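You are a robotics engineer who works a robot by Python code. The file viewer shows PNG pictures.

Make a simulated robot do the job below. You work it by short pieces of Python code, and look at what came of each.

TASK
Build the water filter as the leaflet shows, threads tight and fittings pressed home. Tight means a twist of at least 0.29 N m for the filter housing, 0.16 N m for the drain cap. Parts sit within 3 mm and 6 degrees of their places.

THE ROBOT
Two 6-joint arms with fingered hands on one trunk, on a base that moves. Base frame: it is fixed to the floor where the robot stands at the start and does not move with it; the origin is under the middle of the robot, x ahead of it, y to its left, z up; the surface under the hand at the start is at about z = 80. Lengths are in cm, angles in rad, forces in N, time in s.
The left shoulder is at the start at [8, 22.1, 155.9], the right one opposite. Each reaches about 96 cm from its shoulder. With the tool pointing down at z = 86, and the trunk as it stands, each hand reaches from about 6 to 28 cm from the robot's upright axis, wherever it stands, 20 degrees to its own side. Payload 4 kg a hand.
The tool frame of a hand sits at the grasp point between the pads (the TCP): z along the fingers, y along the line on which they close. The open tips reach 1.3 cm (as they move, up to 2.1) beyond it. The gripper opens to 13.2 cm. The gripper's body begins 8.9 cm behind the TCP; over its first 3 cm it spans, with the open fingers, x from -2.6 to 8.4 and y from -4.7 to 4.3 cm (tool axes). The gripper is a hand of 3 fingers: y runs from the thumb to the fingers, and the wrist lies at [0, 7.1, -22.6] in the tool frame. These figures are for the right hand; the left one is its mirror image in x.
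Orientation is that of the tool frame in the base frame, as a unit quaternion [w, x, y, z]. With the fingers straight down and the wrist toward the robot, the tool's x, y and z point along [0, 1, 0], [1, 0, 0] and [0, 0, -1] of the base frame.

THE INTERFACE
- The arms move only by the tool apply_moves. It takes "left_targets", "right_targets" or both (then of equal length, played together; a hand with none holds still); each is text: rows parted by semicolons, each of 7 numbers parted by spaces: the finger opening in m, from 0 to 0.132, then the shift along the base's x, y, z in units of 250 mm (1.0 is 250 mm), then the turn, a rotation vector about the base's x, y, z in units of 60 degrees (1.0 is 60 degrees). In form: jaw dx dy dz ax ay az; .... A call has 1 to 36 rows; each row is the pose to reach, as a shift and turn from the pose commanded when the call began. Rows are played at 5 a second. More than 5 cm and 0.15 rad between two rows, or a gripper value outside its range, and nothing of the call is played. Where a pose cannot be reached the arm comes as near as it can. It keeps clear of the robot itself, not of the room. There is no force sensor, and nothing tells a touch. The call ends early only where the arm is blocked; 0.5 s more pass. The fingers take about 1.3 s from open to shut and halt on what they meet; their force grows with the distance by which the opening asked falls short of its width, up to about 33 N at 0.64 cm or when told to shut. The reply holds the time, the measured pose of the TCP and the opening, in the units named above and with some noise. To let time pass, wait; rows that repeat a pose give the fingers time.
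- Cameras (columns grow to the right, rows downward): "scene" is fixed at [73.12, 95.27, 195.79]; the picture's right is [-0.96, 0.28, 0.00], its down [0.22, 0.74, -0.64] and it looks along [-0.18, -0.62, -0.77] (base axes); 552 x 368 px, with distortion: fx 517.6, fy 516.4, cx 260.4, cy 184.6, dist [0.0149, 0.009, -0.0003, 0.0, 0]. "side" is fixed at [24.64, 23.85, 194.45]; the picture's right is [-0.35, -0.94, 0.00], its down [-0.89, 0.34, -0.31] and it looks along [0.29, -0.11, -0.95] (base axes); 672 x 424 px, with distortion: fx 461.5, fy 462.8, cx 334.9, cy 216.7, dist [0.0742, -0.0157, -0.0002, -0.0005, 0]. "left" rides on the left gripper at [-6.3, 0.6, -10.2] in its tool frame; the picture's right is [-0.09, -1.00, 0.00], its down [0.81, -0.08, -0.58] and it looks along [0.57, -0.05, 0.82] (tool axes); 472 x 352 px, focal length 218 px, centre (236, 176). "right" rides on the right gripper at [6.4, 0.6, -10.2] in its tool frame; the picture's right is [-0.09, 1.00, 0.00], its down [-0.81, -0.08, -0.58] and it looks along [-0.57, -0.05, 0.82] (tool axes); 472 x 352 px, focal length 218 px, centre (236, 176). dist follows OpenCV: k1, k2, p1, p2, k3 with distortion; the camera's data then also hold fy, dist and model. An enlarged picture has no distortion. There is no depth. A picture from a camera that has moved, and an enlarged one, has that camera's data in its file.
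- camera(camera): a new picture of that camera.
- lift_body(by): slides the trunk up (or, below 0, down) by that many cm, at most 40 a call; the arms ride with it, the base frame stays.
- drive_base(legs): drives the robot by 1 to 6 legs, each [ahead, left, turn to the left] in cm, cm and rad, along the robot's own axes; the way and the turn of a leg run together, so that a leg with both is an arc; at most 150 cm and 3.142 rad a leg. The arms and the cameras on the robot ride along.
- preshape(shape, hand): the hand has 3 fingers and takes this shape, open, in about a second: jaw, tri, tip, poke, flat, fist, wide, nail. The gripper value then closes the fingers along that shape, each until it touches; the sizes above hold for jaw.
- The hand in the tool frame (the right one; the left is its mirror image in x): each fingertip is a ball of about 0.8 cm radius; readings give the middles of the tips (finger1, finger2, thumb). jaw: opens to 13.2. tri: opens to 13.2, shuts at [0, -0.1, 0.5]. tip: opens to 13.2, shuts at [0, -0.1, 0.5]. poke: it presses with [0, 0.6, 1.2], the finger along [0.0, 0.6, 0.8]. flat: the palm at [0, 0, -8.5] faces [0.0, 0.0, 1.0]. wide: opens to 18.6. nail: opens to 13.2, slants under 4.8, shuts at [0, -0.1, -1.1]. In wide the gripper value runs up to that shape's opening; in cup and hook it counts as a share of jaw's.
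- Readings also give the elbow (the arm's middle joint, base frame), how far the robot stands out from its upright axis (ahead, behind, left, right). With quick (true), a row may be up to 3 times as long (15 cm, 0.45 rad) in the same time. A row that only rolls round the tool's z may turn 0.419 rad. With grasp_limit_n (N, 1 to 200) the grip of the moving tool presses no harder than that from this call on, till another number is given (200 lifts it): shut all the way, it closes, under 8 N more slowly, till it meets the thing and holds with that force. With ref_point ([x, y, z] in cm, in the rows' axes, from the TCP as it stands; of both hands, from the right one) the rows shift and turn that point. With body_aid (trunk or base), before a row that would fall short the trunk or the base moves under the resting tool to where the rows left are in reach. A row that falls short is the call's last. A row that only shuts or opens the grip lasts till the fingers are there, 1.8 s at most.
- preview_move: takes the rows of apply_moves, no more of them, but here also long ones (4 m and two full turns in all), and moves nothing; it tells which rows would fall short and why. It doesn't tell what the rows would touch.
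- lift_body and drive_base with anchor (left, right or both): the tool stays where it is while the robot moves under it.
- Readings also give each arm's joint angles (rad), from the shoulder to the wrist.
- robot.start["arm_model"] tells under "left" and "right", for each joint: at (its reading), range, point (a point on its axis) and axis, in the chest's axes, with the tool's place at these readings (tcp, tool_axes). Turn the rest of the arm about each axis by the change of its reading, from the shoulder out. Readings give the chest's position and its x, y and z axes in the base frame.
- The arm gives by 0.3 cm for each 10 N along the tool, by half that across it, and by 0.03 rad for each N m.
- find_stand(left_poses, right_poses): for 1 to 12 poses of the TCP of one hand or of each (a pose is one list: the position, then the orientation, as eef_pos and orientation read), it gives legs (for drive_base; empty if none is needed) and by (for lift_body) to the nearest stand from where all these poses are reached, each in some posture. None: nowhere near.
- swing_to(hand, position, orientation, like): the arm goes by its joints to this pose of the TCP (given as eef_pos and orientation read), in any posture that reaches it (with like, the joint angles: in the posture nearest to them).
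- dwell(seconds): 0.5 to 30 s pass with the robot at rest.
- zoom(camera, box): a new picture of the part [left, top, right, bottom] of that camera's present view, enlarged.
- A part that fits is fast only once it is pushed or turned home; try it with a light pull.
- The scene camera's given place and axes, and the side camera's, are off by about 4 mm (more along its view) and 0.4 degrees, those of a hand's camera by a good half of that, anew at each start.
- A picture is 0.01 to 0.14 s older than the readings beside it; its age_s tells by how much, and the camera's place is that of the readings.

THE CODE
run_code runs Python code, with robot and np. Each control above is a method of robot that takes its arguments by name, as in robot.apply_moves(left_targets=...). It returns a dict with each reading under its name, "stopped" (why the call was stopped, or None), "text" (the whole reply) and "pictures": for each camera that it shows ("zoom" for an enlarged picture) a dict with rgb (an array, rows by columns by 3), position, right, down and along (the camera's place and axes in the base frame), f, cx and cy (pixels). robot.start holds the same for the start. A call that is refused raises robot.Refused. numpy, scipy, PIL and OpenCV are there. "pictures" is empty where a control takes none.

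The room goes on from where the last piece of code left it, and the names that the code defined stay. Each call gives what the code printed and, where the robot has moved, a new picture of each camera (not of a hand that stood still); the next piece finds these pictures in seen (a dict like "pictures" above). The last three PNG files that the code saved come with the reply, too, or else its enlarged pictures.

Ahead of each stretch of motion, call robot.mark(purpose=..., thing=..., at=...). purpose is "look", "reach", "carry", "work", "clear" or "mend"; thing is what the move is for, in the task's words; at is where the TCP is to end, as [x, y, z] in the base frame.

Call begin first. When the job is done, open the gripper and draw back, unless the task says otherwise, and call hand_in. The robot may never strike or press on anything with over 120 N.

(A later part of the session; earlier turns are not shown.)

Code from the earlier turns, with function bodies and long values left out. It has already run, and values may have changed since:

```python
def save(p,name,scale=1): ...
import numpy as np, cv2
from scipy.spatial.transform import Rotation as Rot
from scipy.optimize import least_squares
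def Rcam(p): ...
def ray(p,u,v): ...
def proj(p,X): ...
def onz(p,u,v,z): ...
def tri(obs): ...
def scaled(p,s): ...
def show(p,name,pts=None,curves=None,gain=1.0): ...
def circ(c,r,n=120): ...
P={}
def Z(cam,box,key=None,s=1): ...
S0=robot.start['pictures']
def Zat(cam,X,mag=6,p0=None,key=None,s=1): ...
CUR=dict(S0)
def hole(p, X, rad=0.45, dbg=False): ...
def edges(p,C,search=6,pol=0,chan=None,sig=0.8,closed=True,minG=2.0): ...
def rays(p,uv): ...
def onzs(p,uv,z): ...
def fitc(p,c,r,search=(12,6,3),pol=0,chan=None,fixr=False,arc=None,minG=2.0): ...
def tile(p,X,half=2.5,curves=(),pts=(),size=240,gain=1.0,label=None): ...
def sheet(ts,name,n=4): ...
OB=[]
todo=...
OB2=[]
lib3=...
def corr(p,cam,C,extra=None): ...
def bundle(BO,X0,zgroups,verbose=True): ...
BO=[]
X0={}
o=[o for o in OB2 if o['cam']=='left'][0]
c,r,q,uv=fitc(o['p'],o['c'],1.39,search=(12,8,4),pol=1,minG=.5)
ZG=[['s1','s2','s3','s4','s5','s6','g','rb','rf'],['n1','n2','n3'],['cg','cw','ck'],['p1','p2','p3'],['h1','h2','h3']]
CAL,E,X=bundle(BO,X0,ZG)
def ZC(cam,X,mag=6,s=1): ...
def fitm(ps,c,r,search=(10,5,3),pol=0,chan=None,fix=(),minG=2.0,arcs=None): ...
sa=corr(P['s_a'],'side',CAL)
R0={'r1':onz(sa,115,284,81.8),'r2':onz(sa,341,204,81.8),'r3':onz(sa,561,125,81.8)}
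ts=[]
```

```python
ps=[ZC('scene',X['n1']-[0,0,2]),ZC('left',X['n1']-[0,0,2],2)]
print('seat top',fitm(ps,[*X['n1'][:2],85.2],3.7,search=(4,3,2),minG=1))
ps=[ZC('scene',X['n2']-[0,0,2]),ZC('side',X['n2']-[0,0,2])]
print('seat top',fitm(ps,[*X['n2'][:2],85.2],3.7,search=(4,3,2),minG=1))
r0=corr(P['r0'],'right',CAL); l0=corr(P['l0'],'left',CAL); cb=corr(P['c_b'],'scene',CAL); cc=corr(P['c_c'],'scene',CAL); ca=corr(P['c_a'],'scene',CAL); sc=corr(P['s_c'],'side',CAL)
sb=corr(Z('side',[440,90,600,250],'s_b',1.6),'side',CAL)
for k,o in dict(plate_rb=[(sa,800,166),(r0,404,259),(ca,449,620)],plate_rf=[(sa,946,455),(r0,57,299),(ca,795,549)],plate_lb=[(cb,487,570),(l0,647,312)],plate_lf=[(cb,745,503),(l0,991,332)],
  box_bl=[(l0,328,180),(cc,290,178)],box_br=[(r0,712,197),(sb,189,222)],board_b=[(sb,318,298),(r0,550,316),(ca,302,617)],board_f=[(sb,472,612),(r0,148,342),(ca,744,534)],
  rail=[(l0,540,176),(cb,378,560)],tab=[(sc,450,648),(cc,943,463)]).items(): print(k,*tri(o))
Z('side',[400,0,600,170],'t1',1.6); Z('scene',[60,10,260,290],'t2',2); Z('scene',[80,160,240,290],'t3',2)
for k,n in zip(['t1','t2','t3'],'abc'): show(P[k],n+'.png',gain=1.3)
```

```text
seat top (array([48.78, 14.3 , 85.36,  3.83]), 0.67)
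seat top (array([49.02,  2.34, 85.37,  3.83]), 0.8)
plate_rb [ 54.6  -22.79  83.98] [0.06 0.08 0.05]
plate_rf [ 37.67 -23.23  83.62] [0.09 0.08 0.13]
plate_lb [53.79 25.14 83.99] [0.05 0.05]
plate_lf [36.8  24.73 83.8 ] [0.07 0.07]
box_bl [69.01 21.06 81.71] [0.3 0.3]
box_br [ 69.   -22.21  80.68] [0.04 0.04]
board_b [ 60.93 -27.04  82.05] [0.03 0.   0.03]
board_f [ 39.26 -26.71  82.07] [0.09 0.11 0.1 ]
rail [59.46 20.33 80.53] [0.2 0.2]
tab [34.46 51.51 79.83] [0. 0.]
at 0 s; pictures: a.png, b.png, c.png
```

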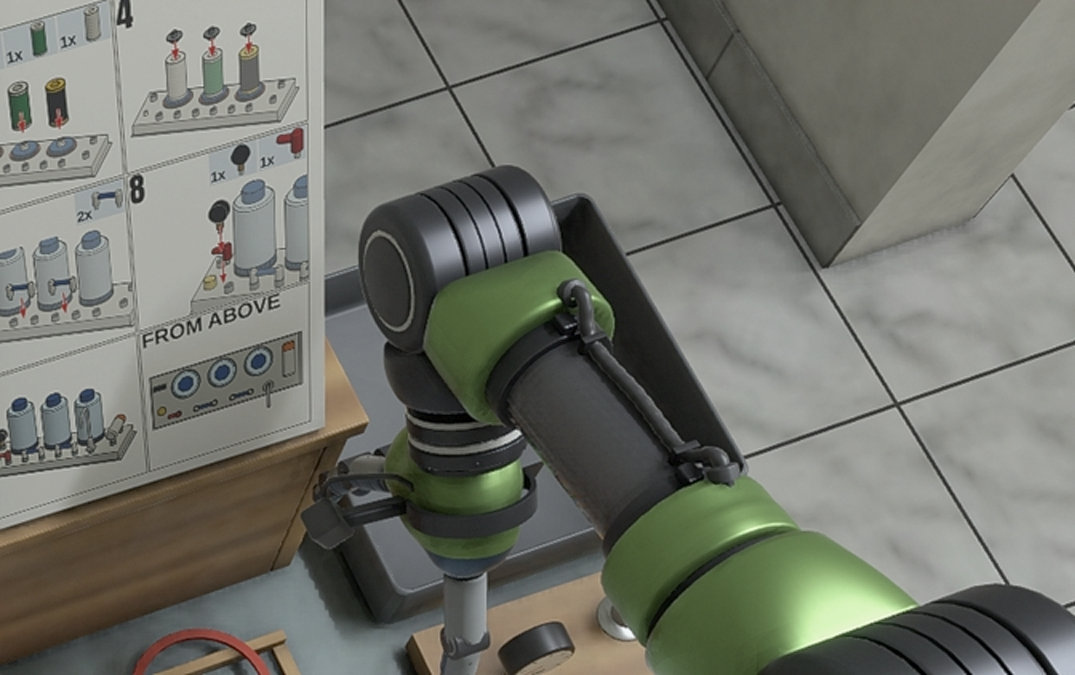

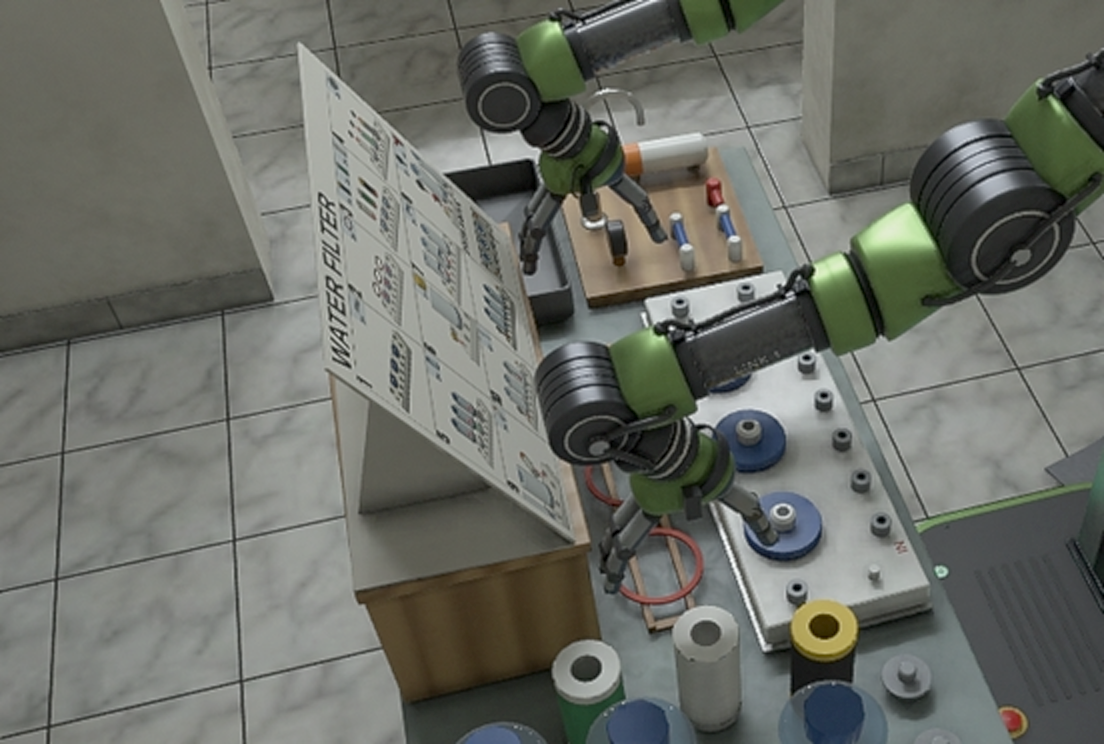

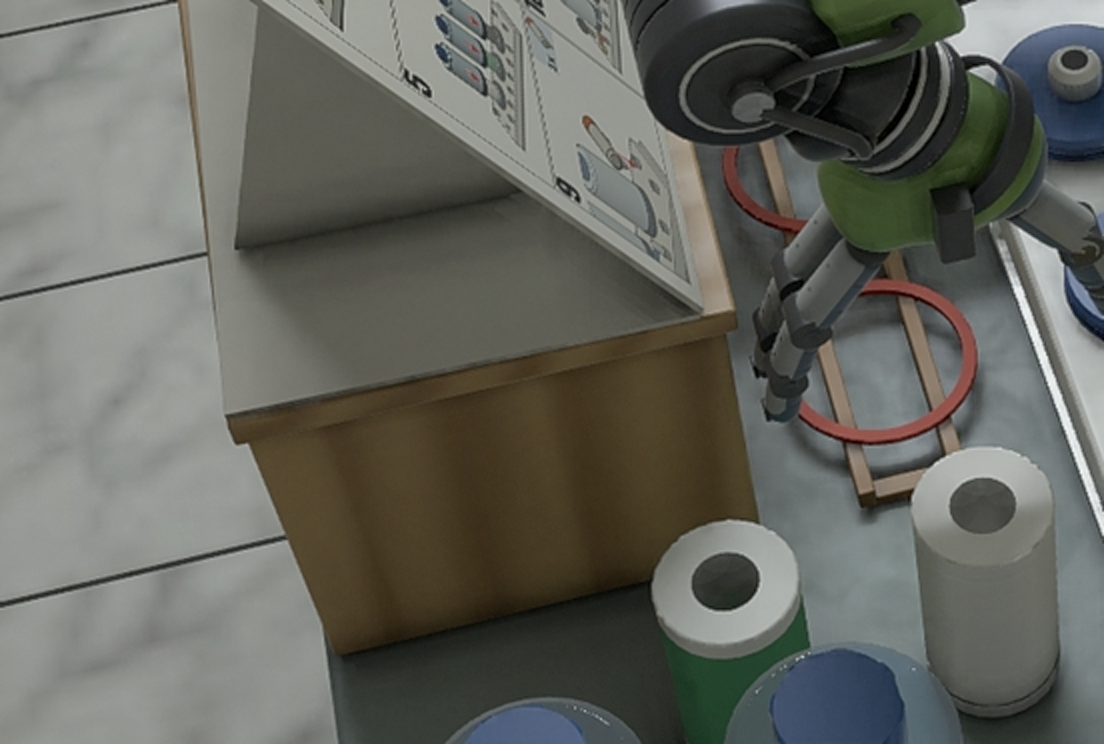

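```python
t1=corr(P['t1'],'side',CAL);t2=corr(P['t2'],'scene',CAL);t3=corr(P['t3'],'scene',CAL); t0=corr(Z('side',[225,0,455,155]),'side',CAL)
print('boxtop r',*tri([(t1,368,422),(t2,508,223)])); 
print('leaf tl',*tri([(t0,28,77),(t2,328,372)]))
Xb=tri([(t1,368,422),(t2,508,223)])[0]
print('boxtop l',onz(t3,736,311,Xb[2]),onz(t3,226,415,Xb[2]),'leaf bl',onz(t3,702,310,Xb[2]+.5),'leaf br',onz(t1,325,428,Xb[2]+.5),'bottom',onz(t3,338,655,80),onz(t1,272,571,80),onz(l0,328,180,80))
lib4 = r'''
AM=robot.start['arm_model']
JI=[0,1,3,4,5,6]
def fk(h,q,full=False):
    m=AM[h]; T=np.eye(4); pts=[]
    for j,a in zip(JI,q):
        ax=np.array(m['axis'][j]); ax=ax/np.linalg.norm(ax); pt=np.array(m['point'][j]); R=Rot.from_rotvec(ax*(a-m['at'][j])).as_matrix()
        pts.append((T[:3,:3]@pt+T[:3,3],T[:3,:3]@ax))
        A=np.eye(4);A[:3,:3]=R;A[:3,3]=pt-R@pt;T=T@A
    U,_,V=np.linalg.svd(np.array(m['tool_axes']).T)
    p=T[:3,:3]@np.array(m['tcp'])+T[:3,3]; R=T[:3,:3]@U@V
    return (p,R,pts) if full else (p,R)
def lims(h): return np.array([AM[h]['range'][j] for j in JI])
def ik(h,p,R,chest,q0,Rc=np.eye(3)):
    pc=Rc.T@(np.array(p)-chest); Rt=Rc.T@R; q=np.array(q0,float)
    for it in range(40):
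        a,B,pts=fk(h,q,True); e=np.r_[pc-a,20*Rot.from_matrix(Rt@B.T).as_rotvec()]
        if np.linalg.norm(e)<1e-3: break
        J=np.array([np.r_[np.cross(ax,a-pt),20*ax] for pt,ax in pts]).T
        dq=J.T@np.linalg.solve(J@J.T+0.05*np.eye(6),e); q+=dq*min(1,.4/np.abs(dq).max())
    L=lims(h); marg=np.minimum(q-L[:,0],L[:,1]-q)
    return q,np.linalg.norm(e),marg
def Rdown(yaw,tilt=0,tdir=0):
    """tool z down, tool y at 'yaw' degrees from base x; the hand's top leans 'tilt' degrees toward the direction tdir"""
    R=Rot.from_euler('z',yaw,degrees=True).as_matrix()@np.array([[0,1,0],[1,0,0],[0,0,-1.]])
    t=np.radians(tdir); return Rot.from_rotvec(np.radians(tilt)*np.array([-np.sin(t),np.cos(t),0])).as_matrix()@R
def ikall(h,p,R,chest):
    out=[]
    for q0 in [[0,.3,1.,0,-1.5,0],[0,.3,1,1.2,-1.2,-1.5],[0,.3,1,-1.2,-1.2,1.5],[0,.3,1,1.5,1.,1.5],[0,.3,1,-1.5,1.,-1.5]]:
        q,e,m=ik(h,p,R,chest,q0)
        if e>.01: continue
        for qq in (q.copy(),q*[1,1,1,1,-1,1]+[0,0,0,np.pi,0,np.pi]):
            qq=(qq+np.pi)%(2*np.pi)-np.pi; qq,e,m=ik(h,p,R,chest,qq)
            if e<.01 and qq[2]>0 and not any(np.abs(qq-o[0]).max()<.02 for o in out): out.append((qq,m.min()))
        break
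    return out
'''
open('lib4.py','w').write(lib4); exec(lib4)
chest=np.array([0.53,0.05,155.93])
for name,h,p in [('ring1','left',[61.9,13.3,81.5]),('seat1','left',[48.8,14.3,84.3]),('seat2','left',[49,2.3,84.3]),('ring3','right',[62,-12.7,81.5])]:
  for cz in (155.9,148):
    print(name,cz)
    for yaw in range(-180,180,30):
        s=ikall(h,p,Rdown(yaw),[0.53,.05,cz]); print('   ',yaw,[(np.round(q,2).tolist(),round(m,2)) for q,m in s])
```

```text
1.32, -1.74], np.float64(0.45))]
    120 [([-0.05, 0.39, 0.97, 0.67, -1.05, 1.9], np.float64(0.94)), ([-0.05, 0.39, 0.97, -2.47, 1.05, -1.24], np.float64(0.39))]
    150 [([-0.11, 0.3, 1.1, 0.37, -0.79, 2.55], np.float64(0.45)), ([-0.11, 0.3, 1.1, -2.77, 0.78, -0.59], np.float64(0.09))]
seat1 155.9
    -180 [([-0.23, -0.05, 1.38, -0.24, -0.67, -2.78], np.float64(0.22)), ([-0.23, -0.05, 1.38, 2.91, 0.67, 0.36], np.float64(-0.04))]
    -150 [([-0.32, 0.01, 1.33, -0.64, -0.93, -2.02], np.float64(0.98)), ([-0.32, 0.01, 1.33, 2.5, 0.93, 1.12], np.float64(0.36))]
    -120 [([-0.36, 0.1, 1.22, -0.72, -1.27, -1.53], np.float64(0.73)), ([-0.36, 0.1, 1.22, 2.42, 1.27, 1.61], np.float64(0.44))]
    -90 [([-0.35, 0.21, 1.07, -0.65, -1.57, -1.12], np.float64(0.44)), ([-0.35, 0.21, 1.07, 2.49, 1.57, 2.02], np.float64(0.37))]
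    -60 [([-0.31, 0.32, 0.92, -0.46, -1.77, -0.71], np.float64(0.23)), ([-0.31, 0.32, 0.92, 2.68, 1.77, 2.43], np.float64(0.18))]
    -30 [([-0.24, 0.39, 0.81, -0.19, -1.88, -0.28], np.float64(0.13)), ([-0.24, 0.39, 0.81, 2.95, 1.88, 2.86], np.float64(-0.09))]
    0 [([-0.16, 0.4, 0.8, 0.11, -1.89, 0.16], np.float64(0.12)), ([-0.16, 0.4, 0.8, -3.03, 1.89, -2.98], np.float64(-0.17))]
    30 [([-0.09, 0.34, 0.88, 0.39, -1.81, 0.59], np.float64(0.2)), ([-0.09, 0.34, 0.88, -2.75, 1.81, -2.55], np.float64(0.11))]
    60 [([-0.04, 0.24, 1.03, 0.61, -1.63, 1.01], np.float64(0.37)), ([-0.04, 0.24, 1.03, -2.54, 1.63, -2.13], np.float64(0.33))]
    90 [([-0.02, 0.13, 1.18, 0.72, -1.36, 1.42], np.float64(0.65)), ([-0.02, 0.13, 1.18, -2.42, 1.36, -1.73], np.float64(0.44))]
    120 [([-0.05, 0.03, 1.3, 0.68, -1.03, 1.87], np.float64(0.98)), ([-0.05, 0.03, 1.3, -2.46, 1.03, -1.27], np.float64(0.41))]
    150 [([-0.12, -0.04, 1.38, 0.39, -0.72, 2.53], np.float64(0.47)), ([-0.12, -0.04, 1.37, -2.75, 0.72, -0.61], np.float64(0.11))]
seat1 148
    -180 [([-0.23, -0.09, 1.67, -0.19, -0.9, -2.85], np.float64(0.15)), ([-0.23, -0.09, 1.67, 2.96, 0.9, 0.29], np.float64(-0.09))]
    -150 [([-0.32, -0.04, 1.62, -0.56, -1.13, -2.18], np.float64(0.83)), ([-0.32, -0.04, 1.62, 2.59, 1.13, 0.97], np.float64(0.28))]
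    -120 [([-0.36, 0.05, 1.52, -0.69, -1.46, -1.69], np.float64(0.54)), ([-0.36, 0.05, 1.52, 2.45, 1.46, 1.45], np.float64(0.41))]
    -90 [([-0.35, 0.15, 1.39, -0.66, -1.77, -1.28], np.float64(0.23)), ([-0.35, 0.15, 1.39, 2.48, 1.77, 1.86], np.float64(0.23))]
    -60 [([-0.31, 0.24, 1.28, -0.5, -2.02, -0.84], np.float64(-0.01)), ([-0.31, 0.24, 1.28, 2.64, 2.02, 2.3], np.float64(-0.01))]
    -30 [([-0.24, 0.29, 1.2, -0.22, -2.16, -0.34], np.float64(-0.15)), ([-0.24, 0.29, 1.2, 2.92, 2.16, 2.8], np.float64(-0.15))]
    0 [([-0.16, 0.3, 1.19, 0.13, -2.18, 0.2], np.float64(-0.17)), ([-0.16, 0.3, 1.19, -3.01, 2.18, -2.94], np.float64(-0.17))]
    30 [([-0.09, 0.25, 1.25, 0.44, -2.07, 0.71], np.float64(-0.06)), ([-0.09, 0.25, 1.25, -2.71, 2.07, -2.43], np.float64(-0.06))]
    60 [([-0.04, 0.17, 1.36, 0.63, -1.85, 1.17], np.float64(0.16)), ([-0.04, 0.17, 1.36, -2.51, 1.85, -1.98], np.float64(0.16))]
    90 [([-0.02, 0.07, 1.49, 0.7, -1.55, 1.58], np.float64(0.45)), ([-0.02, 0.07, 1.49, -2.44, 1.55, -1.56], np.float64(0.42))]
    120 [([-0.05, -0.02, 1.59, 0.61, -1.22, 2.03], np.float64(0.79)), ([-0.05, -0.02, 1.59, -2.53, 1.22, -1.11], np.float64(0.33))]
    150 [([-0.12, -0.08, 1.66, 0.31, -0.95, 2.64], np.float64(0.36)), ([-0.12, -0.09, 1.66, -2.83, 0.95, -0.5], np.float64(0.03))]
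seat2 155.9
    -180 [([-0.53, 0.09, 1.23, -0.49, -0.76, -2.35], np.float64(0.65)), ([-0.53, 0.09, 1.23, 2.65, 0.76, 0.79], np.float64(0.21))]
    -150 [([-0.59, 0.17, 1.13, -0.71, -1.07, -1.75], np.float64(0.93)), ([-0.59, 0.17, 1.13, 2.43, 1.07, 1.39], np.float64(0.43))]
    -120 [([-0.61, 0.28, 0.97, -0.71, -1.38, -1.3], np.float64(0.62)), ([-0.61, 0.28, 0.97, 2.43, 1.38, 1.84], np.float64(0.43))]
    -90 [([-0.58, 0.42, 0.76, -0.57, -1.61, -0.89], np.float64(0.4)), ([-0.58, 0.42, 0.76, 2.58, 1.61, 2.26], np.float64(0.29))]
    -60 [([-0.53, 0.55, 0.53, -0.33, -1.71, -0.46], np.float64(0.3)), ([-0.53, 0.55, 0.53, 2.82, 1.71, 2.68], np.float64(0.05))]
    -30 [([-0.46, 0.66, 0.34, -0.04, -1.69, -0.05], np.float64(0.3)), ([-0.46, 0.66, 0.34, 3.1, 1.69, 3.09], np.float64(-0.24))]
    0 [([-0.39, 0.59, 0.46, 0.25, -1.71, 0.34], np.float64(0.29)), ([-0.39, 0.59, 0.46, -2.89, 1.71, -2.8], np.float64(-0.03))]
    30 [([-0.33, 0.46, 0.7, 0.51, -1.65, 0.77], np.float64(0.36)), ([-0.33, 0.46, 0.7, -2.63, 1.65, -2.37], np.float64(0.23))]
    60 [([-0.3, 0.32, 0.91, 0.68, -1.46, 1.19], np.float64(0.55)), ([-0.3, 0.32, 0.91, -2.46, 1.46, -1.95], np.float64(0.4))]
    90 [([-0.3, 0.2, 1.09, 0.73, -1.16, 1.62], np.float64(0.84)), ([-0.3, 0.2, 1.09, -2.41, 1.16, -1.52], np.float64(0.45))]
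    120 [([-0.35, 0.1, 1.21, 0.59, -0.84, 2.15], np.float64(0.85)), ([-0.35, 0.1, 1.21, -2.55, 0.84, -0.99], np.float64(0.31))]
    150 [([-0.44, 0.06, 1.26, 0.09, -0.63, 3.0], np.float64(0.0)), ([-0.44, 0.06, 1.26, -3.05, 0.63, -0.14], np.float64(-0.19))]
seat2 148
    -180 [([-0.53, 0.03, 1.53, -0.4, -0.98, -2.49], np.float64(0.51)), ([-0.53, 0.03, 1.53, 2.74, 0.98, 0.65], np.float64(0.12))]
    -150 [([-0.59, 0.11, 1.45, -0.65, -1.27, -1.92], np.float64(0.74)), ([-0.59, 0.11, 1.45, 2.5, 1.27, 1.22], np.float64(0.37))]
    -120 [([-0.61, 0.21, 1.31, -0.69, -1.59, -1.48], np.float64(0.42)), ([-0.61, 0.21, 1.31, 2.45, 1.59, 1.66], np.float64(0.41))]
    -90 [([-0.58, 0.31, 1.17, -0.59, -1.86, -1.05], np.float64(0.15)), ([-0.58, 0.31, 1.17, 2.55, 1.86, 2.09], np.float64(0.15))]
    -60 [([-0.53, 0.4, 1.04, -0.36, -2.04, -0.59], np.float64(-0.04)), ([-0.53, 0.4, 1.04, 2.78, 2.04, 2.56], np.float64(-0.04))]
    -30 [([-0.46, 0.44, 0.98, -0.05, -2.12, -0.07], np.float64(-0.11)), ([-0.46, 0.44, 0.98, 3.1, 2.12, 3.07], np.float64(-0.23))]
    0 [([-0.39, 0.41, 1.02, 0.29, -2.08, 0.45], np.float64(-0.07)), ([-0.39, 0.41, 1.02, -2.86, 2.08, -2.69], np.float64(-0.07))]
    30 [([-0.33, 0.34, 1.13, 0.54, -1.92, 0.93], np.float64(0.09)), ([-0.33, 0.34, 1.13, -2.6, 1.92, -2.21], np.float64(0.09))]
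    60 [([-0.3, 0.24, 1.27, 0.68, -1.67, 1.36], np.float64(0.34)), ([-0.3, 0.24, 1.27, -2.46, 1.67, -1.78], np.float64(0.34))]
    90 [([-0.3, 0.13, 1.41, 0.68, -1.36, 1.79], np.float64(0.65)), ([-0.3, 0.13, 1.41, -2.46, 1.36, -1.35], np.float64(0.4))]
    120 [([-0.35, 0.05, 1.52, 0.5, -1.05, 2.31], np.float64(0.69)), ([-0.35, 0.05, 1.51, -2.65, 1.05, -0.83], np.float64(0.22))]
    150 [([-0.44, 0.01, 1.56, 0.07, -0.88, 3.03], np.float64(-0.03)), ([-0.44, 0.01, 1.56, -3.07, 0.88, -0.11], np.float64(-0.21))]
ring3 155.9
    -180 [([-0.2, 0.44, 0.62, -0.33, -0.4, -2.69], np.float64(0.31)), ([-0.2, 0.44, 0.62, 2.82, 0.4, 0.45], np.float64(0.05))]
    -150 [([-0.12, 0.47, 0.59, 0.59, -0.47, 2.29], np.float64(0.55)), ([-0.12, 0.47, 0.59, -2.55, 0.47, -0.86], np.float64(0.31))]
    -120 []
    -90 []
    -60 []
    -30 []
    0 []
    30 []
    60 []
    90 []
    120 []
    150 [([-0.26, 0.57, 0.4, -0.88, -0.63, -1.72], np.float64(0.37)), ([-0.26, 0.57, 0.4, 2.27, 0.63, 1.42], np.float64(0.37))]
ring3 148
    -180 [([-0.2, 0.3, 1.11, -0.19, -0.73, -2.85], np.float64(0.15)), ([-0.2, 0.3, 1.11, 2.95, 0.73, 0.29], np.float64(-0.09))]
    -150 [([-0.12, 0.31, 1.09, 0.37, -0.78, 2.56], np.float64(0.44)), ([-0.12, 0.31, 1.09, -2.77, 0.78, -0.58], np.float64(0.09))]
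    -120 [([-0.06, 0.39, 0.97, 0.67, -1.04, 1.9], np.float64(0.93)), ([-0.06, 0.39, 0.97, -2.47, 1.04, -1.24], np.float64(0.39))]
    -90 [([-0.04, 0.54, 0.73, 0.73, -1.32, 1.4], np.float64(0.69)), ([-0.04, 0.54, 0.73, -2.42, 1.32, -1.74], np.float64(0.45))]
    -60 []
    -30 []
    0 []
    30 []
    60 []
    90 [([-0.3, 0.69, 0.45, -0.67, -1.43, -1.08], np.float64(0.42)), ([-0.3, 0.69, 0.46, 2.47, 1.43, 2.06], np.float64(0.39))]
    120 [([-0.3, 0.48, 0.83, -0.73, -1.23, -1.57], np.float64(0.78)), ([-0.3, 0.48, 0.83, 2.41, 1.23, 1.57], np.float64(0.45))]
    150 [([-0.26, 0.36, 1.02, -0.6, -0.94, -2.1], np.float64(0.9)), ([-0.26, 0.36, 1.02, 2.54, 0.94, 1.04], np.float64(0.32))]
at 0 s; pictures: 094_zoom.png
```

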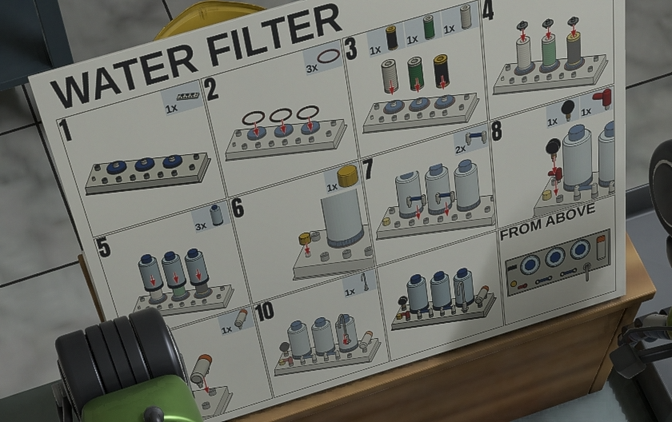

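```python
print('boxtop r',*tri([(t1,368,422),(t2,508,223)])); 
print('leaf tl',*tri([(t0,28,77),(t2,328,372)]))
print('boxtop l',onz(t3,736,311,Xb[2]),onz(t3,226,415,Xb[2]),'leaf bl',onz(t3,702,310,Xb[2]+.5),'leaf br',onz(t1,325,428,Xb[2]+.5),'bottom',onz(t3,338,655,80),onz(t1,272,571,80),onz(l0,328,180,80))
def table(name,h,p,czs,bx=0,by=0,tilt=0,tdir=0):
    for cz in czs:
        s=''
        for yaw in range(-180,180,15):
            so=[m for q,m in ikall(h,p,Rdown(yaw,tilt,tdir),[0.53+bx,.05+by,cz]) if q[4]<0]
            s+='  . ' if not so else '%3d '%round(so[0]*10) if so[0]>0.03 else '  x '
        print('%-8s%-6s%4d'%(name,h,cz),s)
print(' '*18,''.join('%4d'%y for y in range(-180,180,15)))
for name,h,p in [('ring1','left',[61.9,13.3,81.5]),('ring2','left',[61.9,0.3,81.5]),('ring3','right',[62,-12.7,81.5]),('seat1','left',[48.8,14.3,84.3]),('seat2','left',[49,2.3,84.3]),('seat3','right',[49.3,-9.7,84.3]),
  ('cg','left',[71.4,30.2,90]),('h1','left',[80.2,39.7,98]),('top1','left',[48.8,14.3,102]),('top2','left',[49,2.3,102]),('top3','left',[49.3,-9.7,102]),('top3hi','left',[49.3,-9.7,119]),('top1hi','left',[48.8,14.3,119]),('drain','right',[41.5,22.3,85.5])]:
    table(name,h,p,(158.5,150,142))
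```

```text
boxtop r [ 68.7  -22.96  98.82] [0.01 0.01]
leaf tl [ 84.91  21.47 125.2 ] [0.11 0.11]
boxtop l [68.59 21.72 98.82] [89.04 21.08 98.82] leaf bl [69.93 21.66 99.32] leaf br [ 68.97 -20.21  99.32] bottom [88.49 21.22 80.  ] [ 69.22 -21.2   80.  ] [69.32 21.58 80.  ]
                   -180-165-150-135-120-105 -90 -75 -60 -45 -30 -15   0  15  30  45  60  75  90 105 120 135 150 165
ring1   left   158   .   .   .   .   .   .   .   .   .   .   .   .   .   .   .   .   .   .   .   .   .   .   .   . 
ring1   left   150   2   6   9   8   7   5   .   .   .   .   .   .   .   .   .   .   .   .   5   7   8   9   5   0 
ring1   left   142   1   5   8   8   6   5   3   2   2   1   .   .   .   2   1   2   3   4   5   7   8   7   4   x 
ring2   left   158   .   .   .   .   .   .   .   .   .   .   .   .   .   .   .   .   .   .   .   .   .   .   .   . 
ring2   left   150   6   7   5   .   .   .   .   .   .   .   .   .   .   .   .   .   .   .   .   5   7   6   1   1 
ring2   left   142   4   7   8   7   6   5   3   .   .   .   .   .   .   .   .   2   5   6   7   8   8   4   1   0 
ring3   right  158   .   .   .   .   .   .   .   .   .   .   .   .   .   .   .   .   .   .   .   .   .   .   .   . 
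ring3   right  150   2   x   5   9   8   7   5   .   .   .   .   .   .   .   .   .   .   .   .   5   7   8   9   6 
ring3   right  142   1   x   4   7   8   7   5   4   3   2   2   .   .   .   .   2   2   2   3   5   6   8   8   5 
seat1   left   158   3   7  11  10   8   6   5   4   3   3   3   3   3   3   3   4   5   6   7   9  10   9   5   x 
seat1   left   150   2   5   9   8   6   4   3   2   0   x   x   x   x   x   x   1   2   3   5   7   8   7   4   x 
seat1   left   142   1   4   7   6   4   2   1   x   x   x   x   x   x   x   x   x   x   2   3   5   6   6   3   x 
seat2   left   158   7  10  10   8   7   6   5   .   .   .   .   .   .   .   3   6   6   8   9  10   9   5   x   3 
seat2   left   150   5   9   8   6   5   3   2   1   0   x   x   x   x   1   1   3   4   5   7   9   7   4   x   2 
seat2   left   142   4   7   6   4   3   1   x   x   x   x   x   x   x   x   x   1   2   4   5   7   6   3   x   1 
seat3   right  158   5   x   3   8  11  10   8   6   5   4   4   4   3   3   3   4   4   4   5   6   8   9  11   9 
seat3   right  150   3   x   2   6   9   7   6   4   3   2   1   x   x   x   x   x   0   1   2   4   5   7   9   7 
seat3   right  142   2   x   2   5   7   6   4   2   1   x   x   x   x   x   x   x   x   x   1   2   4   5   7   6 
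cg      left   158   .   .   .   .   .   .   .   .   .   .   .   .   .   .   .   .   .   .   .   .   .   .   .   . 
cg      left   150   1   1   5   7   6   2   .   .   .   .   .   .   .   .   .   .   .   .   .   .   2   6   7   5 
cg      left   142   x   0   4   7   7   6   5   4   .   .   .   .   .   .   .   .   .   .   4   5   6   7   7   4 
h1      left   158   .   .   .   .   .   .   .   .   .   .   .   .   .   .   .   .   .   .   .   .   .   .   .   . 
h1      left   150   .   .   .   .   .   .   .   .   .   .   .   .   .   .   .   .   .   .   .   .   .   .   .   . 
h1      left   142   2   x   3   4   .   .   .   .   .   .   .   .   .   .   .   .   .   .   .   .   .   .   .   4 
top1    left   158   1   4   7   5   4   2   1   x   x   x   x   x   x   x   x   x   x   1   3   5   6   6   3   x 
top1    left   150   1   3   5   3   2   0   x   x   x   x   x   x   x   x   x   x   x   x   1   3   4   5   2   x 
top1    left   142   0   3   3   2   x   x   x   x   x   x   x   x   x   x   x   x   x   x   x   1   2   3   2   x 
top2    left   158   4   7   6   4   3   1   x   x   x   x   x   x   x   x   x   x   2   3   5   6   6   3   x   1 
top2    left   150   3   5   4   2   1   x   x   x   x   x   x   x   x   x   x   x   x   1   3   4   5   2   x   1 
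top2    left   142   3   3   2   1   x   x   x   x   x   x   x   x   x   x   x   x   x   x   1   2   3   2   x   0 
top3    left   158   7   7   5   4   2   1   x   x   x   x   x   x   x   x   1   2   4   5   7   7   4   x   0   4 
top3    left   150   6   5   3   2   0   x   x   x   x   x   x   x   x   x   x   0   2   3   5   5   3   x   x   3 
top3    left   142   4   3   2   x   x   x   x   x   x   x   x   x   x   x   x   x   0   2   3   4   2   x   x   2 
top3hi  left   158   4   3   2   x   x   x   x   x   x   x   x   x   x   x   x   x   x   2   3   4   2   x   x   2 
top3hi  left   150   2   1   x   x   x   x   x   x   x   x   x   x   x   x   x   x   x   x   1   2   2   x   x   2 
top3hi  left   142   x   x   x   x   x   x   x   x   x   x   x   x   x   x   x   x   x   x   x   x   1   x   x   1 
top1hi  left   158   x   3   2   1   x   x   x   x   x   x   x   x   x   x   x   x   x   x   x   1   2   3   2   x 
top1hi  left   150   x   1   x   x   x   x   x   x   x   x   x   x   x   x   x   x   x   x   x   x   x   1   1   x 
top1hi  left   142   x   x   x   x   x   x   x   x   x   x   x   x   x   x   x   x   x   x   x   x   x   x   x   x 
drain   right  158   .   5   6   2   2   6   5   .   .   .   .   .   .   .   .   .   .   .   .   .   .   .   .   . 
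drain   right  150   8   8   5   1   1   5   8   9   8   6   5   2   .   .   .   .   .   .   .   .   .   5   6   8 
drain   right  142   7   7   4   0   x   4   7   7   6   4   3   2   1   x   x   x   x   x   x   1   2   3   4   5
at 0 s; pictures: none, as the robot has not moved
```

```python
lib5 = r'''
R0T=np.array([[0,1,0],[1,0,0],[0,0,-1.]])
def Rof(v):  # v = x y z yaw(deg) tx ty (deg; a small turn about base x, y after the yaw)
    return Rot.from_rotvec(np.radians([v[4],v[5],0])).as_matrix()@Rot.from_euler('z',v[3],degrees=True).as_matrix()@R0T
def quatR(q): return Rot.from_quat([q[1],q[2],q[3],q[0]]).as_matrix()
def vecof(p,R,yaw0):
    z=-R[:,2]; ax=np.cross([0,0,1.],z); s=np.linalg.norm(ax); rv=ax/s*np.arctan2(s,z[2]) if s>1e-9 else np.zeros(3)
    Y=Rot.from_rotvec(-rv).as_matrix()@R[:,1]; yaw=np.degrees(np.arctan2(Y[1],Y[0])); yaw=yaw0+(yaw-yaw0+180)%360-180
    return np.r_[p,yaw,np.degrees(rv[:2])]
def W(p=None,yaw=None,t=None,jaw=None,v=4.2,w=0.135,d=None): return dict(p=p,yaw=yaw,t=t,jaw=jaw,v=v,w=w,d=d)
def timeline(h,wps,start=None):
    cur=np.array(CMD[h] if start is None else start[:6],float); jaw=JAW[h] if start is None else start[6]; T=[0.];V=[cur];J=[]
    for w in wps:
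        n=cur.copy()
        if w['p'] is not None: n[:3]=w['p']
        if w['d'] is not None: n[:3]+=w['d']
        if w['yaw'] is not None: n[3]=w['yaw']
        if w['t'] is not None: n[4:]=w['t']
        if w['jaw'] is not None: jaw=w['jaw']
        dt=max(np.linalg.norm(n[:3]-cur[:3])/w['v'],np.radians(np.linalg.norm(n[3:]-cur[3:]))/w['w'],0.3)
        T.append(T[-1]+dt);V.append(n);J.append(jaw);cur=n
    return np.array(T),np.array(V),J
def sample(T,V,J,N=None,sm=2.0):
    tot=T[-1]+sm; N=N or int(np.ceil(tot)); k=np.linspace(-sm/2,sm/2,41); wt=np.hanning(43)[1:-1]**.5; wt/=wt.sum(); out=[]
    for i in range(1,N+1):
        t=tot*i/N-sm/2; v=[np.interp(t+k,T,V[:,j])@wt for j in range(6)]
        out.append(v+[J[int(np.clip(np.searchsorted(T,t)-1,0,len(J)-1))]])
    out=np.array(out); out[-1,:6]=V[-1]; return out
def plan(left=None,right=None,sm=2.0):
    tl={h:timeline(h,w) for h,w in (('left',left),('right',right)) if w}
    N=max(int(np.ceil(t[0][-1]+sm)) for t in tl.values())
    return {h:sample(*t,N=N,sm=sm) for h,t in tl.items()}
def rowtext(start,rows):
    Ra=Rof(start); s=[]; prev=np.zeros(3)
    for v in rows:
        rv=Rot.from_matrix(Rof(v)@Ra.T).as_rotvec(); a=np.linalg.norm(rv)
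        if a>1e-6:
            alt=rv*(1-2*np.pi/a)
            if np.linalg.norm(alt-prev)<np.linalg.norm(rv-prev): rv=alt
        prev=rv
        s.append(' '.join('%.5f'%x for x in [v[6]/100,*((v[:3]-start[:3])/25),*(rv/(np.pi/3))]))
    return '; '.join(s)
def take(r):
    for k,v in r.items():
        if k not in('pictures','text','stopped'): ST[k]=v
    for c,p in r.get('pictures',{}).items(): CUR[c]=p
def meas(h): return vecof(np.array(ST[h+'_eef_pos']),quatR(ST[h+'_orientation']),CMD[h][3])
def qnow(h): return np.array(ST[h+'_joint angles'])[JI]
def status(hs=('left','right')):
    for h in hs: print(h,'cmd',CMD[h],'err',meas(h)-CMD[h],'grip',ST[h+'_grip_width'],'q',qnow(h))
    print('t',ST['clock'],'chest',ST['chest position'])
def run(pl,quiet=False,**kw):
    N=len(next(iter(pl.values()))); nb=int(np.ceil(N/36)); cuts=np.linspace(0,N,nb+1).astype(int)
    for a,b in zip(cuts[:-1],cuts[1:]):
        r=robot.apply_moves(**{h+'_targets':rowtext(CMD[h],rows[a:b]) for h,rows in pl.items()},**kw); take(r); LOG.append(r['text'])
        for h,rows in pl.items(): CMD[h]=rows[b-1,:6].copy(); JAW[h]=rows[b-1,6]
        if r['stopped'] or 'short' in r['text']:
            print('!!!',r['stopped'],r['text']); status(pl.keys()); raise RuntimeError('stopped')
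    if not quiet: status(pl.keys())
    return r
def grip(left=None,right=None,n=1,**kw):
    return run({h:np.array([[*CMD[h],j]]*n) for h,j in (('left',left),('right',right)) if j is not None},**kw)
def preview(pl):
    N=len(next(iter(pl.values()))); idx=np.unique(np.linspace(0,N-1,min(N,36)).round().astype(int))
    print(robot.preview_move(**{h+'_targets':rowtext(CMD[h],rows[idx]) for h,rows in pl.items()})['text'])
def lift(by,anchor=None):
    r=robot.lift_body(by=by,**({'anchor':anchor} if anchor else {})); take(r); LOG.append(r['text'])
    for h in CMD:
        if anchor not in (h,'both'): CMD[h][2]+=by
    if r['stopped']: print('!!!',r['text'])
    status(); return r
# ---- clearance model
def sd_box(X,lo,hi):
    d=np.maximum(np.array(lo)-X,X-np.array(hi)); return np.linalg.norm(np.maximum(d,0),axis=1)+np.minimum(d.max(1),0)
def sd_cyl(X,c,r,z0,z1):
    d=np.c_[np.linalg.norm(X[:,:2]-np.array(c[:2]),axis=1)-r,np.maximum(z0-X[:,2],X[:,2]-z1)]; return np.linalg.norm(np.maximum(d,0),axis=1)+np.minimum(d.max(1),0)
def sd_leaf(X):
    u=np.array([15.5,0,26.2]);L=np.linalg.norm(u);u=u/L;n=np.array([u[2],0,-u[0]]);D=X-[69.4,0,99]
    return sd_box(np.c_[D@u,D[:,1],D@n],[0,-21.5,0],[L,21.8,1])
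def seg(a,b,r0,r1,n):
    t=np.linspace(0,1,n)[:,None]; return np.c_[np.array(a)*(1-t)+np.array(b)*t,r0*(1-t)+r1*t]
def handsph(h,jaw):
    y=jaw/2+.8; ky=max(3.3+0.2*jaw,y-0.9) ; S=[]
    for x,s in((1.2,1),(-1.2,1),(0,-1)):
        S+=[seg([x,s*y,.5],[x,s*ky,-3.5],.8,1.15,5),seg([x,s*ky,-3.5],[x*1.3,s*2.8,-9.5],1.15,1.3,5)]
    m=1 if h=='right' else -1
    S+=[np.array([[0,0,-12.3,4.5],[m*6.6,.6,-10.8,2.0],[m*4.5,.6,-12,1.5]]),seg([0,1.5,-15.5],[0,7.1,-22.6],3.9,5.5,4)]
    return np.vstack(S)
def clear(h,v,q=None,chest=None,held=None,skip=()):
    S=handsph(h,v[6]); 
    if held is not None: S=np.vstack([S,held])
    Xs=S[:,:3]@Rof(v).T+v[:3]; r=S[:,3]; nh=len(S)
    if q is not None:
        _,_,pts=fk(h,q,True); A=seg(pts[2][0]+chest,pts[4][0]+chest,7,4.5,8); Xs=np.vstack([Xs,A[:,:3]]); r=np.r_[r,A[:,3]]
    out={}
    for k,o in OBST.items():
        if k in skip: continue
        d=(sd_box(Xs,*o[1:]) if o[0]=='box' else sd_cyl(Xs,*o[1:]) if o[0]=='cyl' else sd_leaf(Xs))-r
        out[k]=(d.min(),int(d.argmin()))
    return out,np.c_[Xs,r]
def check(pl,chest=None,held=None,skip=(),lim=2.5,q0=None):
    chest=np.array(ST['chest position'] if chest is None else chest,float); sp={}
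    for h,rows in pl.items():
        q=qnow(h) if q0 is None else q0; worst={}; ms=[]; es=[]; dq=[]; sp[h]=[]
        for i,v in enumerate(rows):
            q2,e,m=ik(h,v[:3],Rof(v),chest,q); dq.append(np.abs(q2-q).max()); q=q2; ms.append(m); es.append(e)
            c,S=clear(h,v,q,chest,held,skip); sp[h].append(S)
            for k,(d,j) in c.items():
                if d<worst.get(k,(99,))[0]: worst[k]=(round(float(d),1),i,j)
        ms=np.array(ms); i,j=np.unravel_index(ms.argmin(),ms.shape)
        print(h,'rows',len(rows),'ikerr %.2f'%max(es),'margin %.2f (row %d joint %d)'%(ms.min(),i,j),'maxdq %.2f'%max(dq),'qend',q,{k:v for k,v in worst.items() if v[0]<lim})
    for h in('left','right'):
        if h not in sp: sp[h]=[clear(h,np.r_[CMD[h],JAW[h]],qnow(h),chest)[1]]*len(rows)
    print('arm-arm %.1f'%min((np.linalg.norm(a[:,None,:3]-b[None,:,:3],axis=2)-a[:,None,3]-b[None,:,3]).min() for a,b in zip(sp['left'],sp['right'])))
    return q
'''
open('lib5.py','w').write(lib5); exec(lib5)
ST={k:v for k,v in robot.start.items() if k not in('pictures','text','arm_model')}; LOG=[]
CMD={'left':np.array([60.08,22.08,94.28,0,0,0.]),'right':np.array([60.08,-22.08,94.28,0,0,0.])}; JAW={'left':13.2,'right':13.2}
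OBST={'table':('box',[34,-55,70],[90,52,80]),'box':('box',[69.2,-22.3,80],[89,21.6,98.8]),'lip':('box',[68.6,-23,97.3],[89,21.9,98.8]),'leaf':('leaf',),
 'plate':('box',[36.8,-23.2,80],[54.6,25.1,84]),'rail1':('box',[59.3,-20,80],[60.2,20.4,81.25]),'rail2':('box',[63.6,-20,80],[64.5,20.4,81.25]),'board':('box',[39,-52,80],[61,-26.7,82.05]),'bin':('box',[62,-52,80],[88,-25,87])}
for k in('cg','cw','ck'): OBST[k]=('cyl',X[k],3.0,80,92.5)
for k in('h1','h2','h3'): OBST[k]=('cyl',X[k],4.7,80,96); OBST[k+'k']=('cyl',X[k],2.5,96,98.9)
for k in('p1','p2','p3'): OBST[k]=('cyl',X[k],2.4,80,81.8); OBST[k+'k']=('cyl',X[k],.9,80,83.4)
for k in('n1','n2','n3'): OBST[k]=('cyl',X[k],3.95,84,85.4); OBST[k+'k']=('cyl',X[k],1.3,84,87)
for k in('s1','s2','s3','s4','s5','s6','g','rb','rf'): OBST[k]=('cyl',X[k],1.0,84,85.6)
OBST['gauge']=('cyl',[55.5,-31.5],2.6,82,90); OBST['tap']=('cyl',[57.5,-38],2,82,103)
RING={'r1':np.array([61.87,13.27]),'r2':np.array([61.93,0.3]),'r3':np.array([62.0,-12.68])}
pl=plan(left=[W([59.5,18.5,94.0],-50,jaw=10.8),W([60,14,94.5],-115),W([61.4,13.3,94.5],-150)],right=[W([59.5,-18.3,94.0],50,jaw=10.8),W([60,-13.5,94.5],115),W([61.5,-12.7,94.5],150)])
check(pl); preview(pl)
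```

```text
left rows 22 ikerr 0.00 margin 0.02 (row 1 joint 4) maxdq 0.13 qend [-0.26  0.3   1.26 -0.54 -1.09 -2.22] {'box': (1.6, 21, 20), 'lip': (1.3, 21, 23), 'leaf': (2.3, 21, 24)}
right rows 22 ikerr 0.00 margin 0.02 (row 1 joint 4) maxdq 0.13 qend [-0.27  0.3   1.25 -0.54 -1.09 -2.21] {'box': (1.5, 21, 20), 'lip': (1.2, 21, 23), 'leaf': (2.2, 21, 24)}
arm-arm 3.8
every row is in reach
left fingertips at the last pose, as now bent (base frame): [[54.2, 10.6, 94.1], [55.4, 8.6, 94.1], [67.7, 17.1, 94.2]]
right fingertips at the last pose, as now bent (base frame): [[54.2, -10.0, 94.1], [55.4, -8.0, 94.1], [67.7, -16.5, 94.2]]
at 0 s; pictures: scene, side
```

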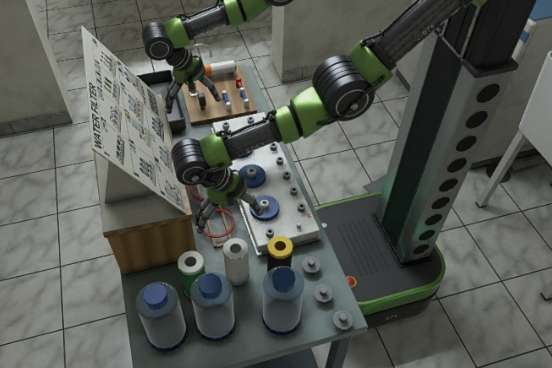

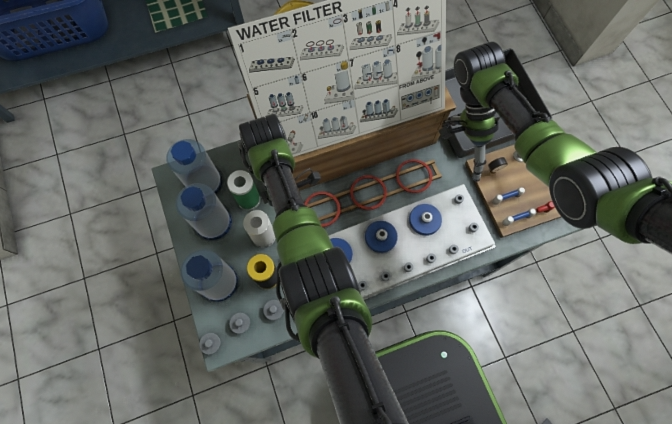

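```python
pl=plan(left=[W([59.5,18.5,94.0],-50,jaw=10.8),W([60,14,94.5],-115),W([61.0,13.3,94.5],-150)],right=[W([59.5,-18.3,94.0],50,jaw=10.8),W([60,-13.5,94.5],115),W([61.1,-12.7,94.5],150)])
robot.mark(purpose='reach',thing='outer two O-rings',at=[61.9,13.3,82])
r=run(pl); print(r['text'])
r=lift(-7.0); print(r['text'])
```

```text
left cmd [  61.    13.3   94.5 -150.     0.     0. ] err [-0.24 -0.02  0.    0.16  0.    0.  ] grip 10.73 q [-0.26  0.27  1.31 -0.53 -1.1  -2.23]
right cmd [ 61.1 -12.7  94.5 150.    0.    0. ] err [-0.21 -0.02  0.21 -0.16  0.    0.  ] grip 10.68 q [-0.27  0.28  1.31 -0.54 -1.11 -2.22]
t 5.8 chest [0.47, 0.06, 155.84]
clock: 5.8
left_eef_pos: [60.76, 13.28, 94.5]
left_orientation: [0.0, 0.867, -0.499, 0.0]
left_grip_width: 10.73
left_shape: jaw
left_fingertips: [[-1.2, 6.07, 0.53], [1.19, 6.16, 0.5], [0.02, -6.23, 0.38]]
left_joint angles: [-0.26, 0.269, 0.0, 1.312, -0.534, -1.105, -2.229]
left_elbow: [21.39, 18.54, 120.8]
right_eef_pos: [60.89, -12.72, 94.71]
right_orientation: [0.0, -0.499, 0.867, 0.0]
right_grip_width: 10.68
right_shape: jaw
right_fingertips: [[1.23, 6.22, 0.55], [-1.18, 6.17, 0.46], [0.06, -6.27, 0.32]]
right_joint angles: [-0.272, 0.278, 0.0, 1.306, -0.539, -1.112, -2.218]
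right_elbow: [21.76, -18.32, 120.52]
left joints allow a turn about the tool's z of: [0.524, -5.411]
right joints allow a turn about the tool's z of: [5.411, -0.524]
trunk travel left (down, up): [-81.1, 2.9]
robot x, y, heading: [-0.04, -0.17, -0.003]
stands out: [68.1, 29.0, 30.9, 30.9]
chest position: [0.47, 0.06, 155.84]
chest axes: [[1.0, 0.0, -0.0026], [0.0, 1.0, 0.0], [0.0026, 0.0, 1.0]]
left cmd [  61.    13.3   87.5 -150.     0.     0. ] err [-0.19 -0.05  0.09 -0.    0.    0.  ] grip 10.73 q [-0.26  0.27  1.31 -0.53 -1.11 -2.23]
right cmd [ 61.1 -12.7  87.5 150.    0.    0. ] err [-0.28  0.08  0.25 -0.16 -0.16  0.04] grip 10.68 q [-0.27  0.28  1.3  -0.54 -1.11 -2.22]
t 7.3 chest [0.42, 0.06, 148.9]
clock: 7.3
left_eef_pos: [60.81, 13.25, 87.59]
left_orientation: [0.0, 0.866, -0.5, 0.0]
left_grip_width: 10.73
left_shape: jaw
left_fingertips: [[-1.2, 6.07, 0.53], [1.19, 6.16, 0.5], [0.02, -6.23, 0.38]]
left_joint angles: [-0.262, 0.271, 0.0, 1.314, -0.534, -1.107, -2.229]
left_elbow: [21.31, 18.88, 113.88]
right_eef_pos: [60.82, -12.62, 87.75]
right_orientation: [-0.001, -0.499, 0.867, -0.001]
right_grip_width: 10.68
right_shape: jaw
right_fingertips: [[1.23, 6.22, 0.55], [-1.18, 6.17, 0.46], [0.06, -6.27, 0.32]]
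right_joint angles: [-0.272, 0.279, 0.0, 1.302, -0.541, -1.112, -2.217]
right_elbow: [21.36, -18.03, 113.86]
trunk travel left (down, up): [-74.1, 9.9]
robot x, y, heading: [-0.04, -0.17, -0.003]
stands out: [68.1, 29.0, 30.9, 30.9]
chest position: [0.42, 0.06, 148.9]
chest axes: [[1.0, 0.0, -0.0026], [0.0, 1.0, 0.0], [0.0026, 0.0, 1.0]]
at 7 s; pictures: scene, right, left, side
```

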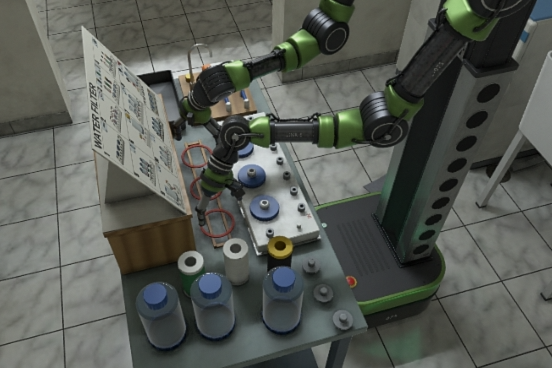

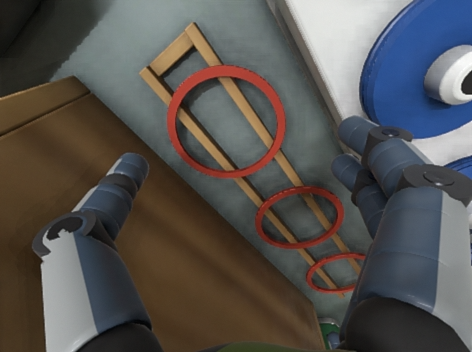

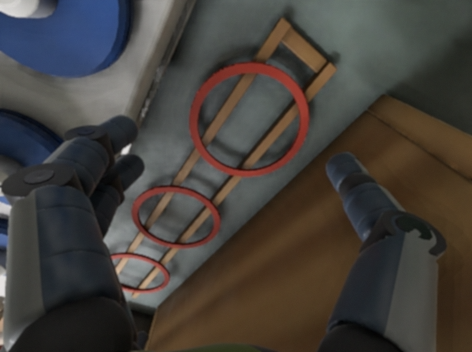

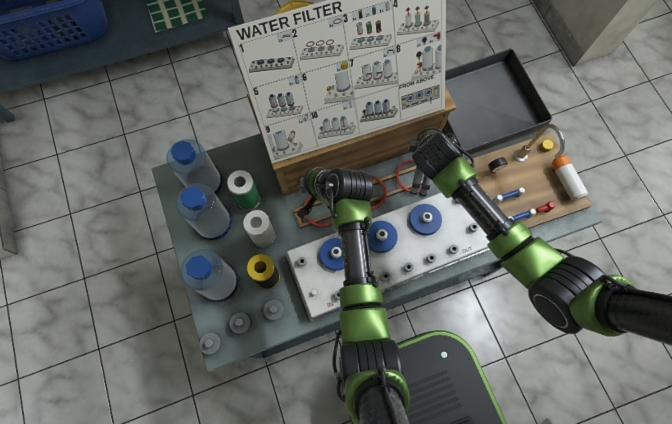

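```python
lib6=r'''
def tubecurve(p,q,outer,n=120):
    x,y,zt,h,ro,ri=q; r=ro if outer else ri; C=circ([x,y,zt],r,n); t=np.linspace(0,2*np.pi,n,endpoint=False); nr=np.c_[np.cos(t),np.sin(t)]
    facing=np.sum((p['position'][:2]-C[:,:2])*nr,1)*(1 if outer else -1)>0
    C[facing,2]-=h; return C
def fitring(ps,q,free,search=(8,4,2.5),chan=(1,-1,0),tol=.04):
    q=np.array(q,float)
    for s in search:
        E=[]
        for p in ps:
            for outer in(True,False):
                C=tubecurve(p,q,outer); uv,ok=edges(p,C,s,-1 if outer else 1,chan,minG=4); E.append((p,outer,uv[ok],(C[:,2]<q[2]-1e-6)[ok]))
        def f(v):
            w=q.copy(); w[free]=v; o=[]
            for p,outer,uv,low in E:
                if len(uv): o.append(np.linalg.norm(onzs(p,uv,w[2]-low*w[3])[:,:2]-w[:2],axis=1)-w[4 if outer else 5])
            return np.concatenate(o)
        o=least_squares(f,q[free],loss='cauchy',f_scale=.03); q[free]=o.x
    return q,round(float(np.sum(np.abs(o.fun)<tol)/240/len(ps)),2)
def strip(p): return {k:v for k,v in p.items() if k!='rgb'}
def addobs(raw,pc,k,Xk,shot,sig=0.015,cam=None):
    BO.append(dict(cam=cam or shot.rstrip('0123456789'),k=k,p=strip(raw),uv=proj(pc,Xk)[0],shot=shot,sig=sig)); X.setdefault(k,np.array(Xk,float))
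'''
open('lib6.py','w').write(lib6); exec(lib6)
raw={}
raw['L']=Zat('left',[61.87,13.27,81.6],2.2); raw['R']=Zat('right',[62,-12.7,81.6],2.2); raw['L2']=Zat('left',[61.9,.3,81.6],3); raw['R2']=Zat('right',[61.9,.3,81.6],3)
L=corr(raw['L'],'left',CAL);Rr=corr(raw['R'],'right',CAL)
ts=[]
for p,k in((L,'r1'),(Rr,'r3')):
    q,s=fitring([p],[*RING[k],81.7,.4,4.72,4.08],[0,1,3,4,5]); print(k,q,s); ts.append(tile(p,q[:3],6,[tubecurve(p,q,1),tubecurve(p,q,0)],size=500))
for kk,c in(('L2','left'),('R2','right')):
    p=corr(raw[kk],c,CAL); q,s=fitring([p],[*RING['r2'],81.7,.4,4.72,4.08],[0,1,3,4,5]); print(kk,q,s)
sheet(ts,'a.png')
show(Z('side',[470,110,600,235],'bs',1.6),'b.png',gain=1.3); show(Z('scene',[170,35,265,115],'bc',1.9),'c.png',gain=1.3)
```

```text
r1 [61.93 13.44 81.7   0.12  4.64  4.  ] 0.66
r3 [ 61.79 -12.7   81.7  922.68   4.65   3.99] 0.35
Traceback (most recent call last):
  File "code19", line 33, in <module>
    p=corr(raw[kk],c,CAL); q,s=fitring([p],[*RING['r2'],81.7,.4,4.72,4.08],[0,1,3,4,5]); print(kk,q,s)
                               ~~~~~~~^^^^^^^^^^^^^^^^^^^^^^^^^^^^^^^^^^^^^^^^^^^^^^^^^
ValueError: need at least one array to concatenate
at 7 s; pictures: 101_zoom.png, 102_zoom.png, 103_zoom.png
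```

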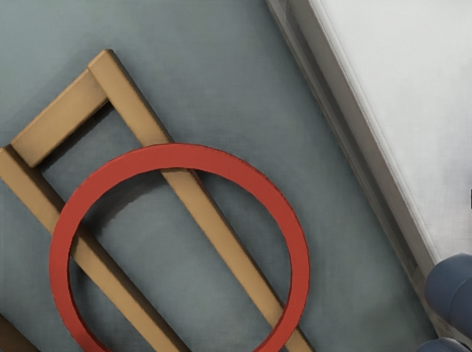

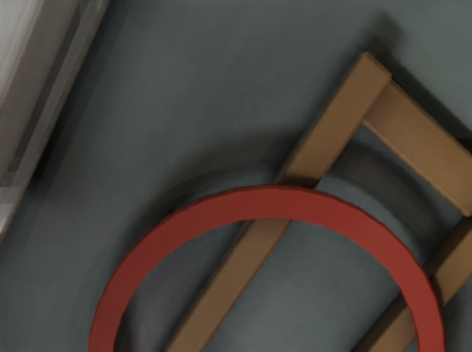

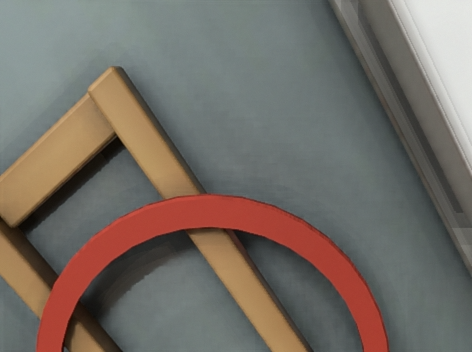

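```python
CURT={}
def cam(c):
    if CURT.get(c)!=ST['clock']:
        CUR[c]=robot.camera(camera=c)['pictures'][c]; CURT[c]=ST['clock']
    return CUR[c]
def take(r):
    for k,v in r.items():
        if k not in('pictures','text','stopped'): ST[k]=v
def Zat(c,Xw,mag=6,s=1):
    p0=S0[c] if c in('side','scene') else cam(c)
    u,v=proj(corr(p0,c,CAL),Xw)[0]; H,Wd=p0['rgb'].shape[:2]; w,h=Wd/mag/2,H/mag/2
    u=min(max(u,w),Wd-w); v=min(max(v,h),H-h)
    return Z(c,[u-w,v-h,u+w,v+h],None,s)
raw['L']=Zat('left',[61.87,13.27,81.6],2.2); raw['R']=Zat('right',[62,-12.7,81.6],2.2); raw['L2']=Zat('left',[61.9,.3,81.6],3); raw['R2']=Zat('right',[61.9,.3,81.6],3)
L=corr(raw['L'],'left',CAL);Rr=corr(raw['R'],'right',CAL)
ts=[]
for p,k in((L,'r1'),(Rr,'r3')):
    q,s=fitring([p],[*RING[k],81.7,.4,4.72,4.08],[0,1,3,4,5]); print(k,q,s); ts.append(tile(p,q[:3],6,[tubecurve(p,q,1),tubecurve(p,q,0)],size=500))
for kk,c in(('L2','left'),('R2','right')):
    p=corr(raw[kk],c,CAL); q,s=fitring([p],[*RING['r2'],81.7,.4,4.72,4.08],[0,1,3,4,5]); print(kk,q,s)
sheet(ts,'a.png')
show(Z('side',[470,110,600,235],'bs',1.6),'b.png',gain=1.3); show(Z('scene',[170,35,265,115],'bc',1.9),'c.png',gain=1.3)
```

```text
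r1 [61.93 13.45 81.7  -0.01  4.65  3.99] 0.89
r3 [ 61.8  -12.69  81.7    0.32   4.64   4.01] 0.92
L2 [62.04  0.68 81.7   0.3   4.61  4.  ] 0.87
R2 [61.75  0.1  81.7   0.36  4.63  4.  ] 0.96
at 7 s; pictures: a.png, b.png, c.png
```

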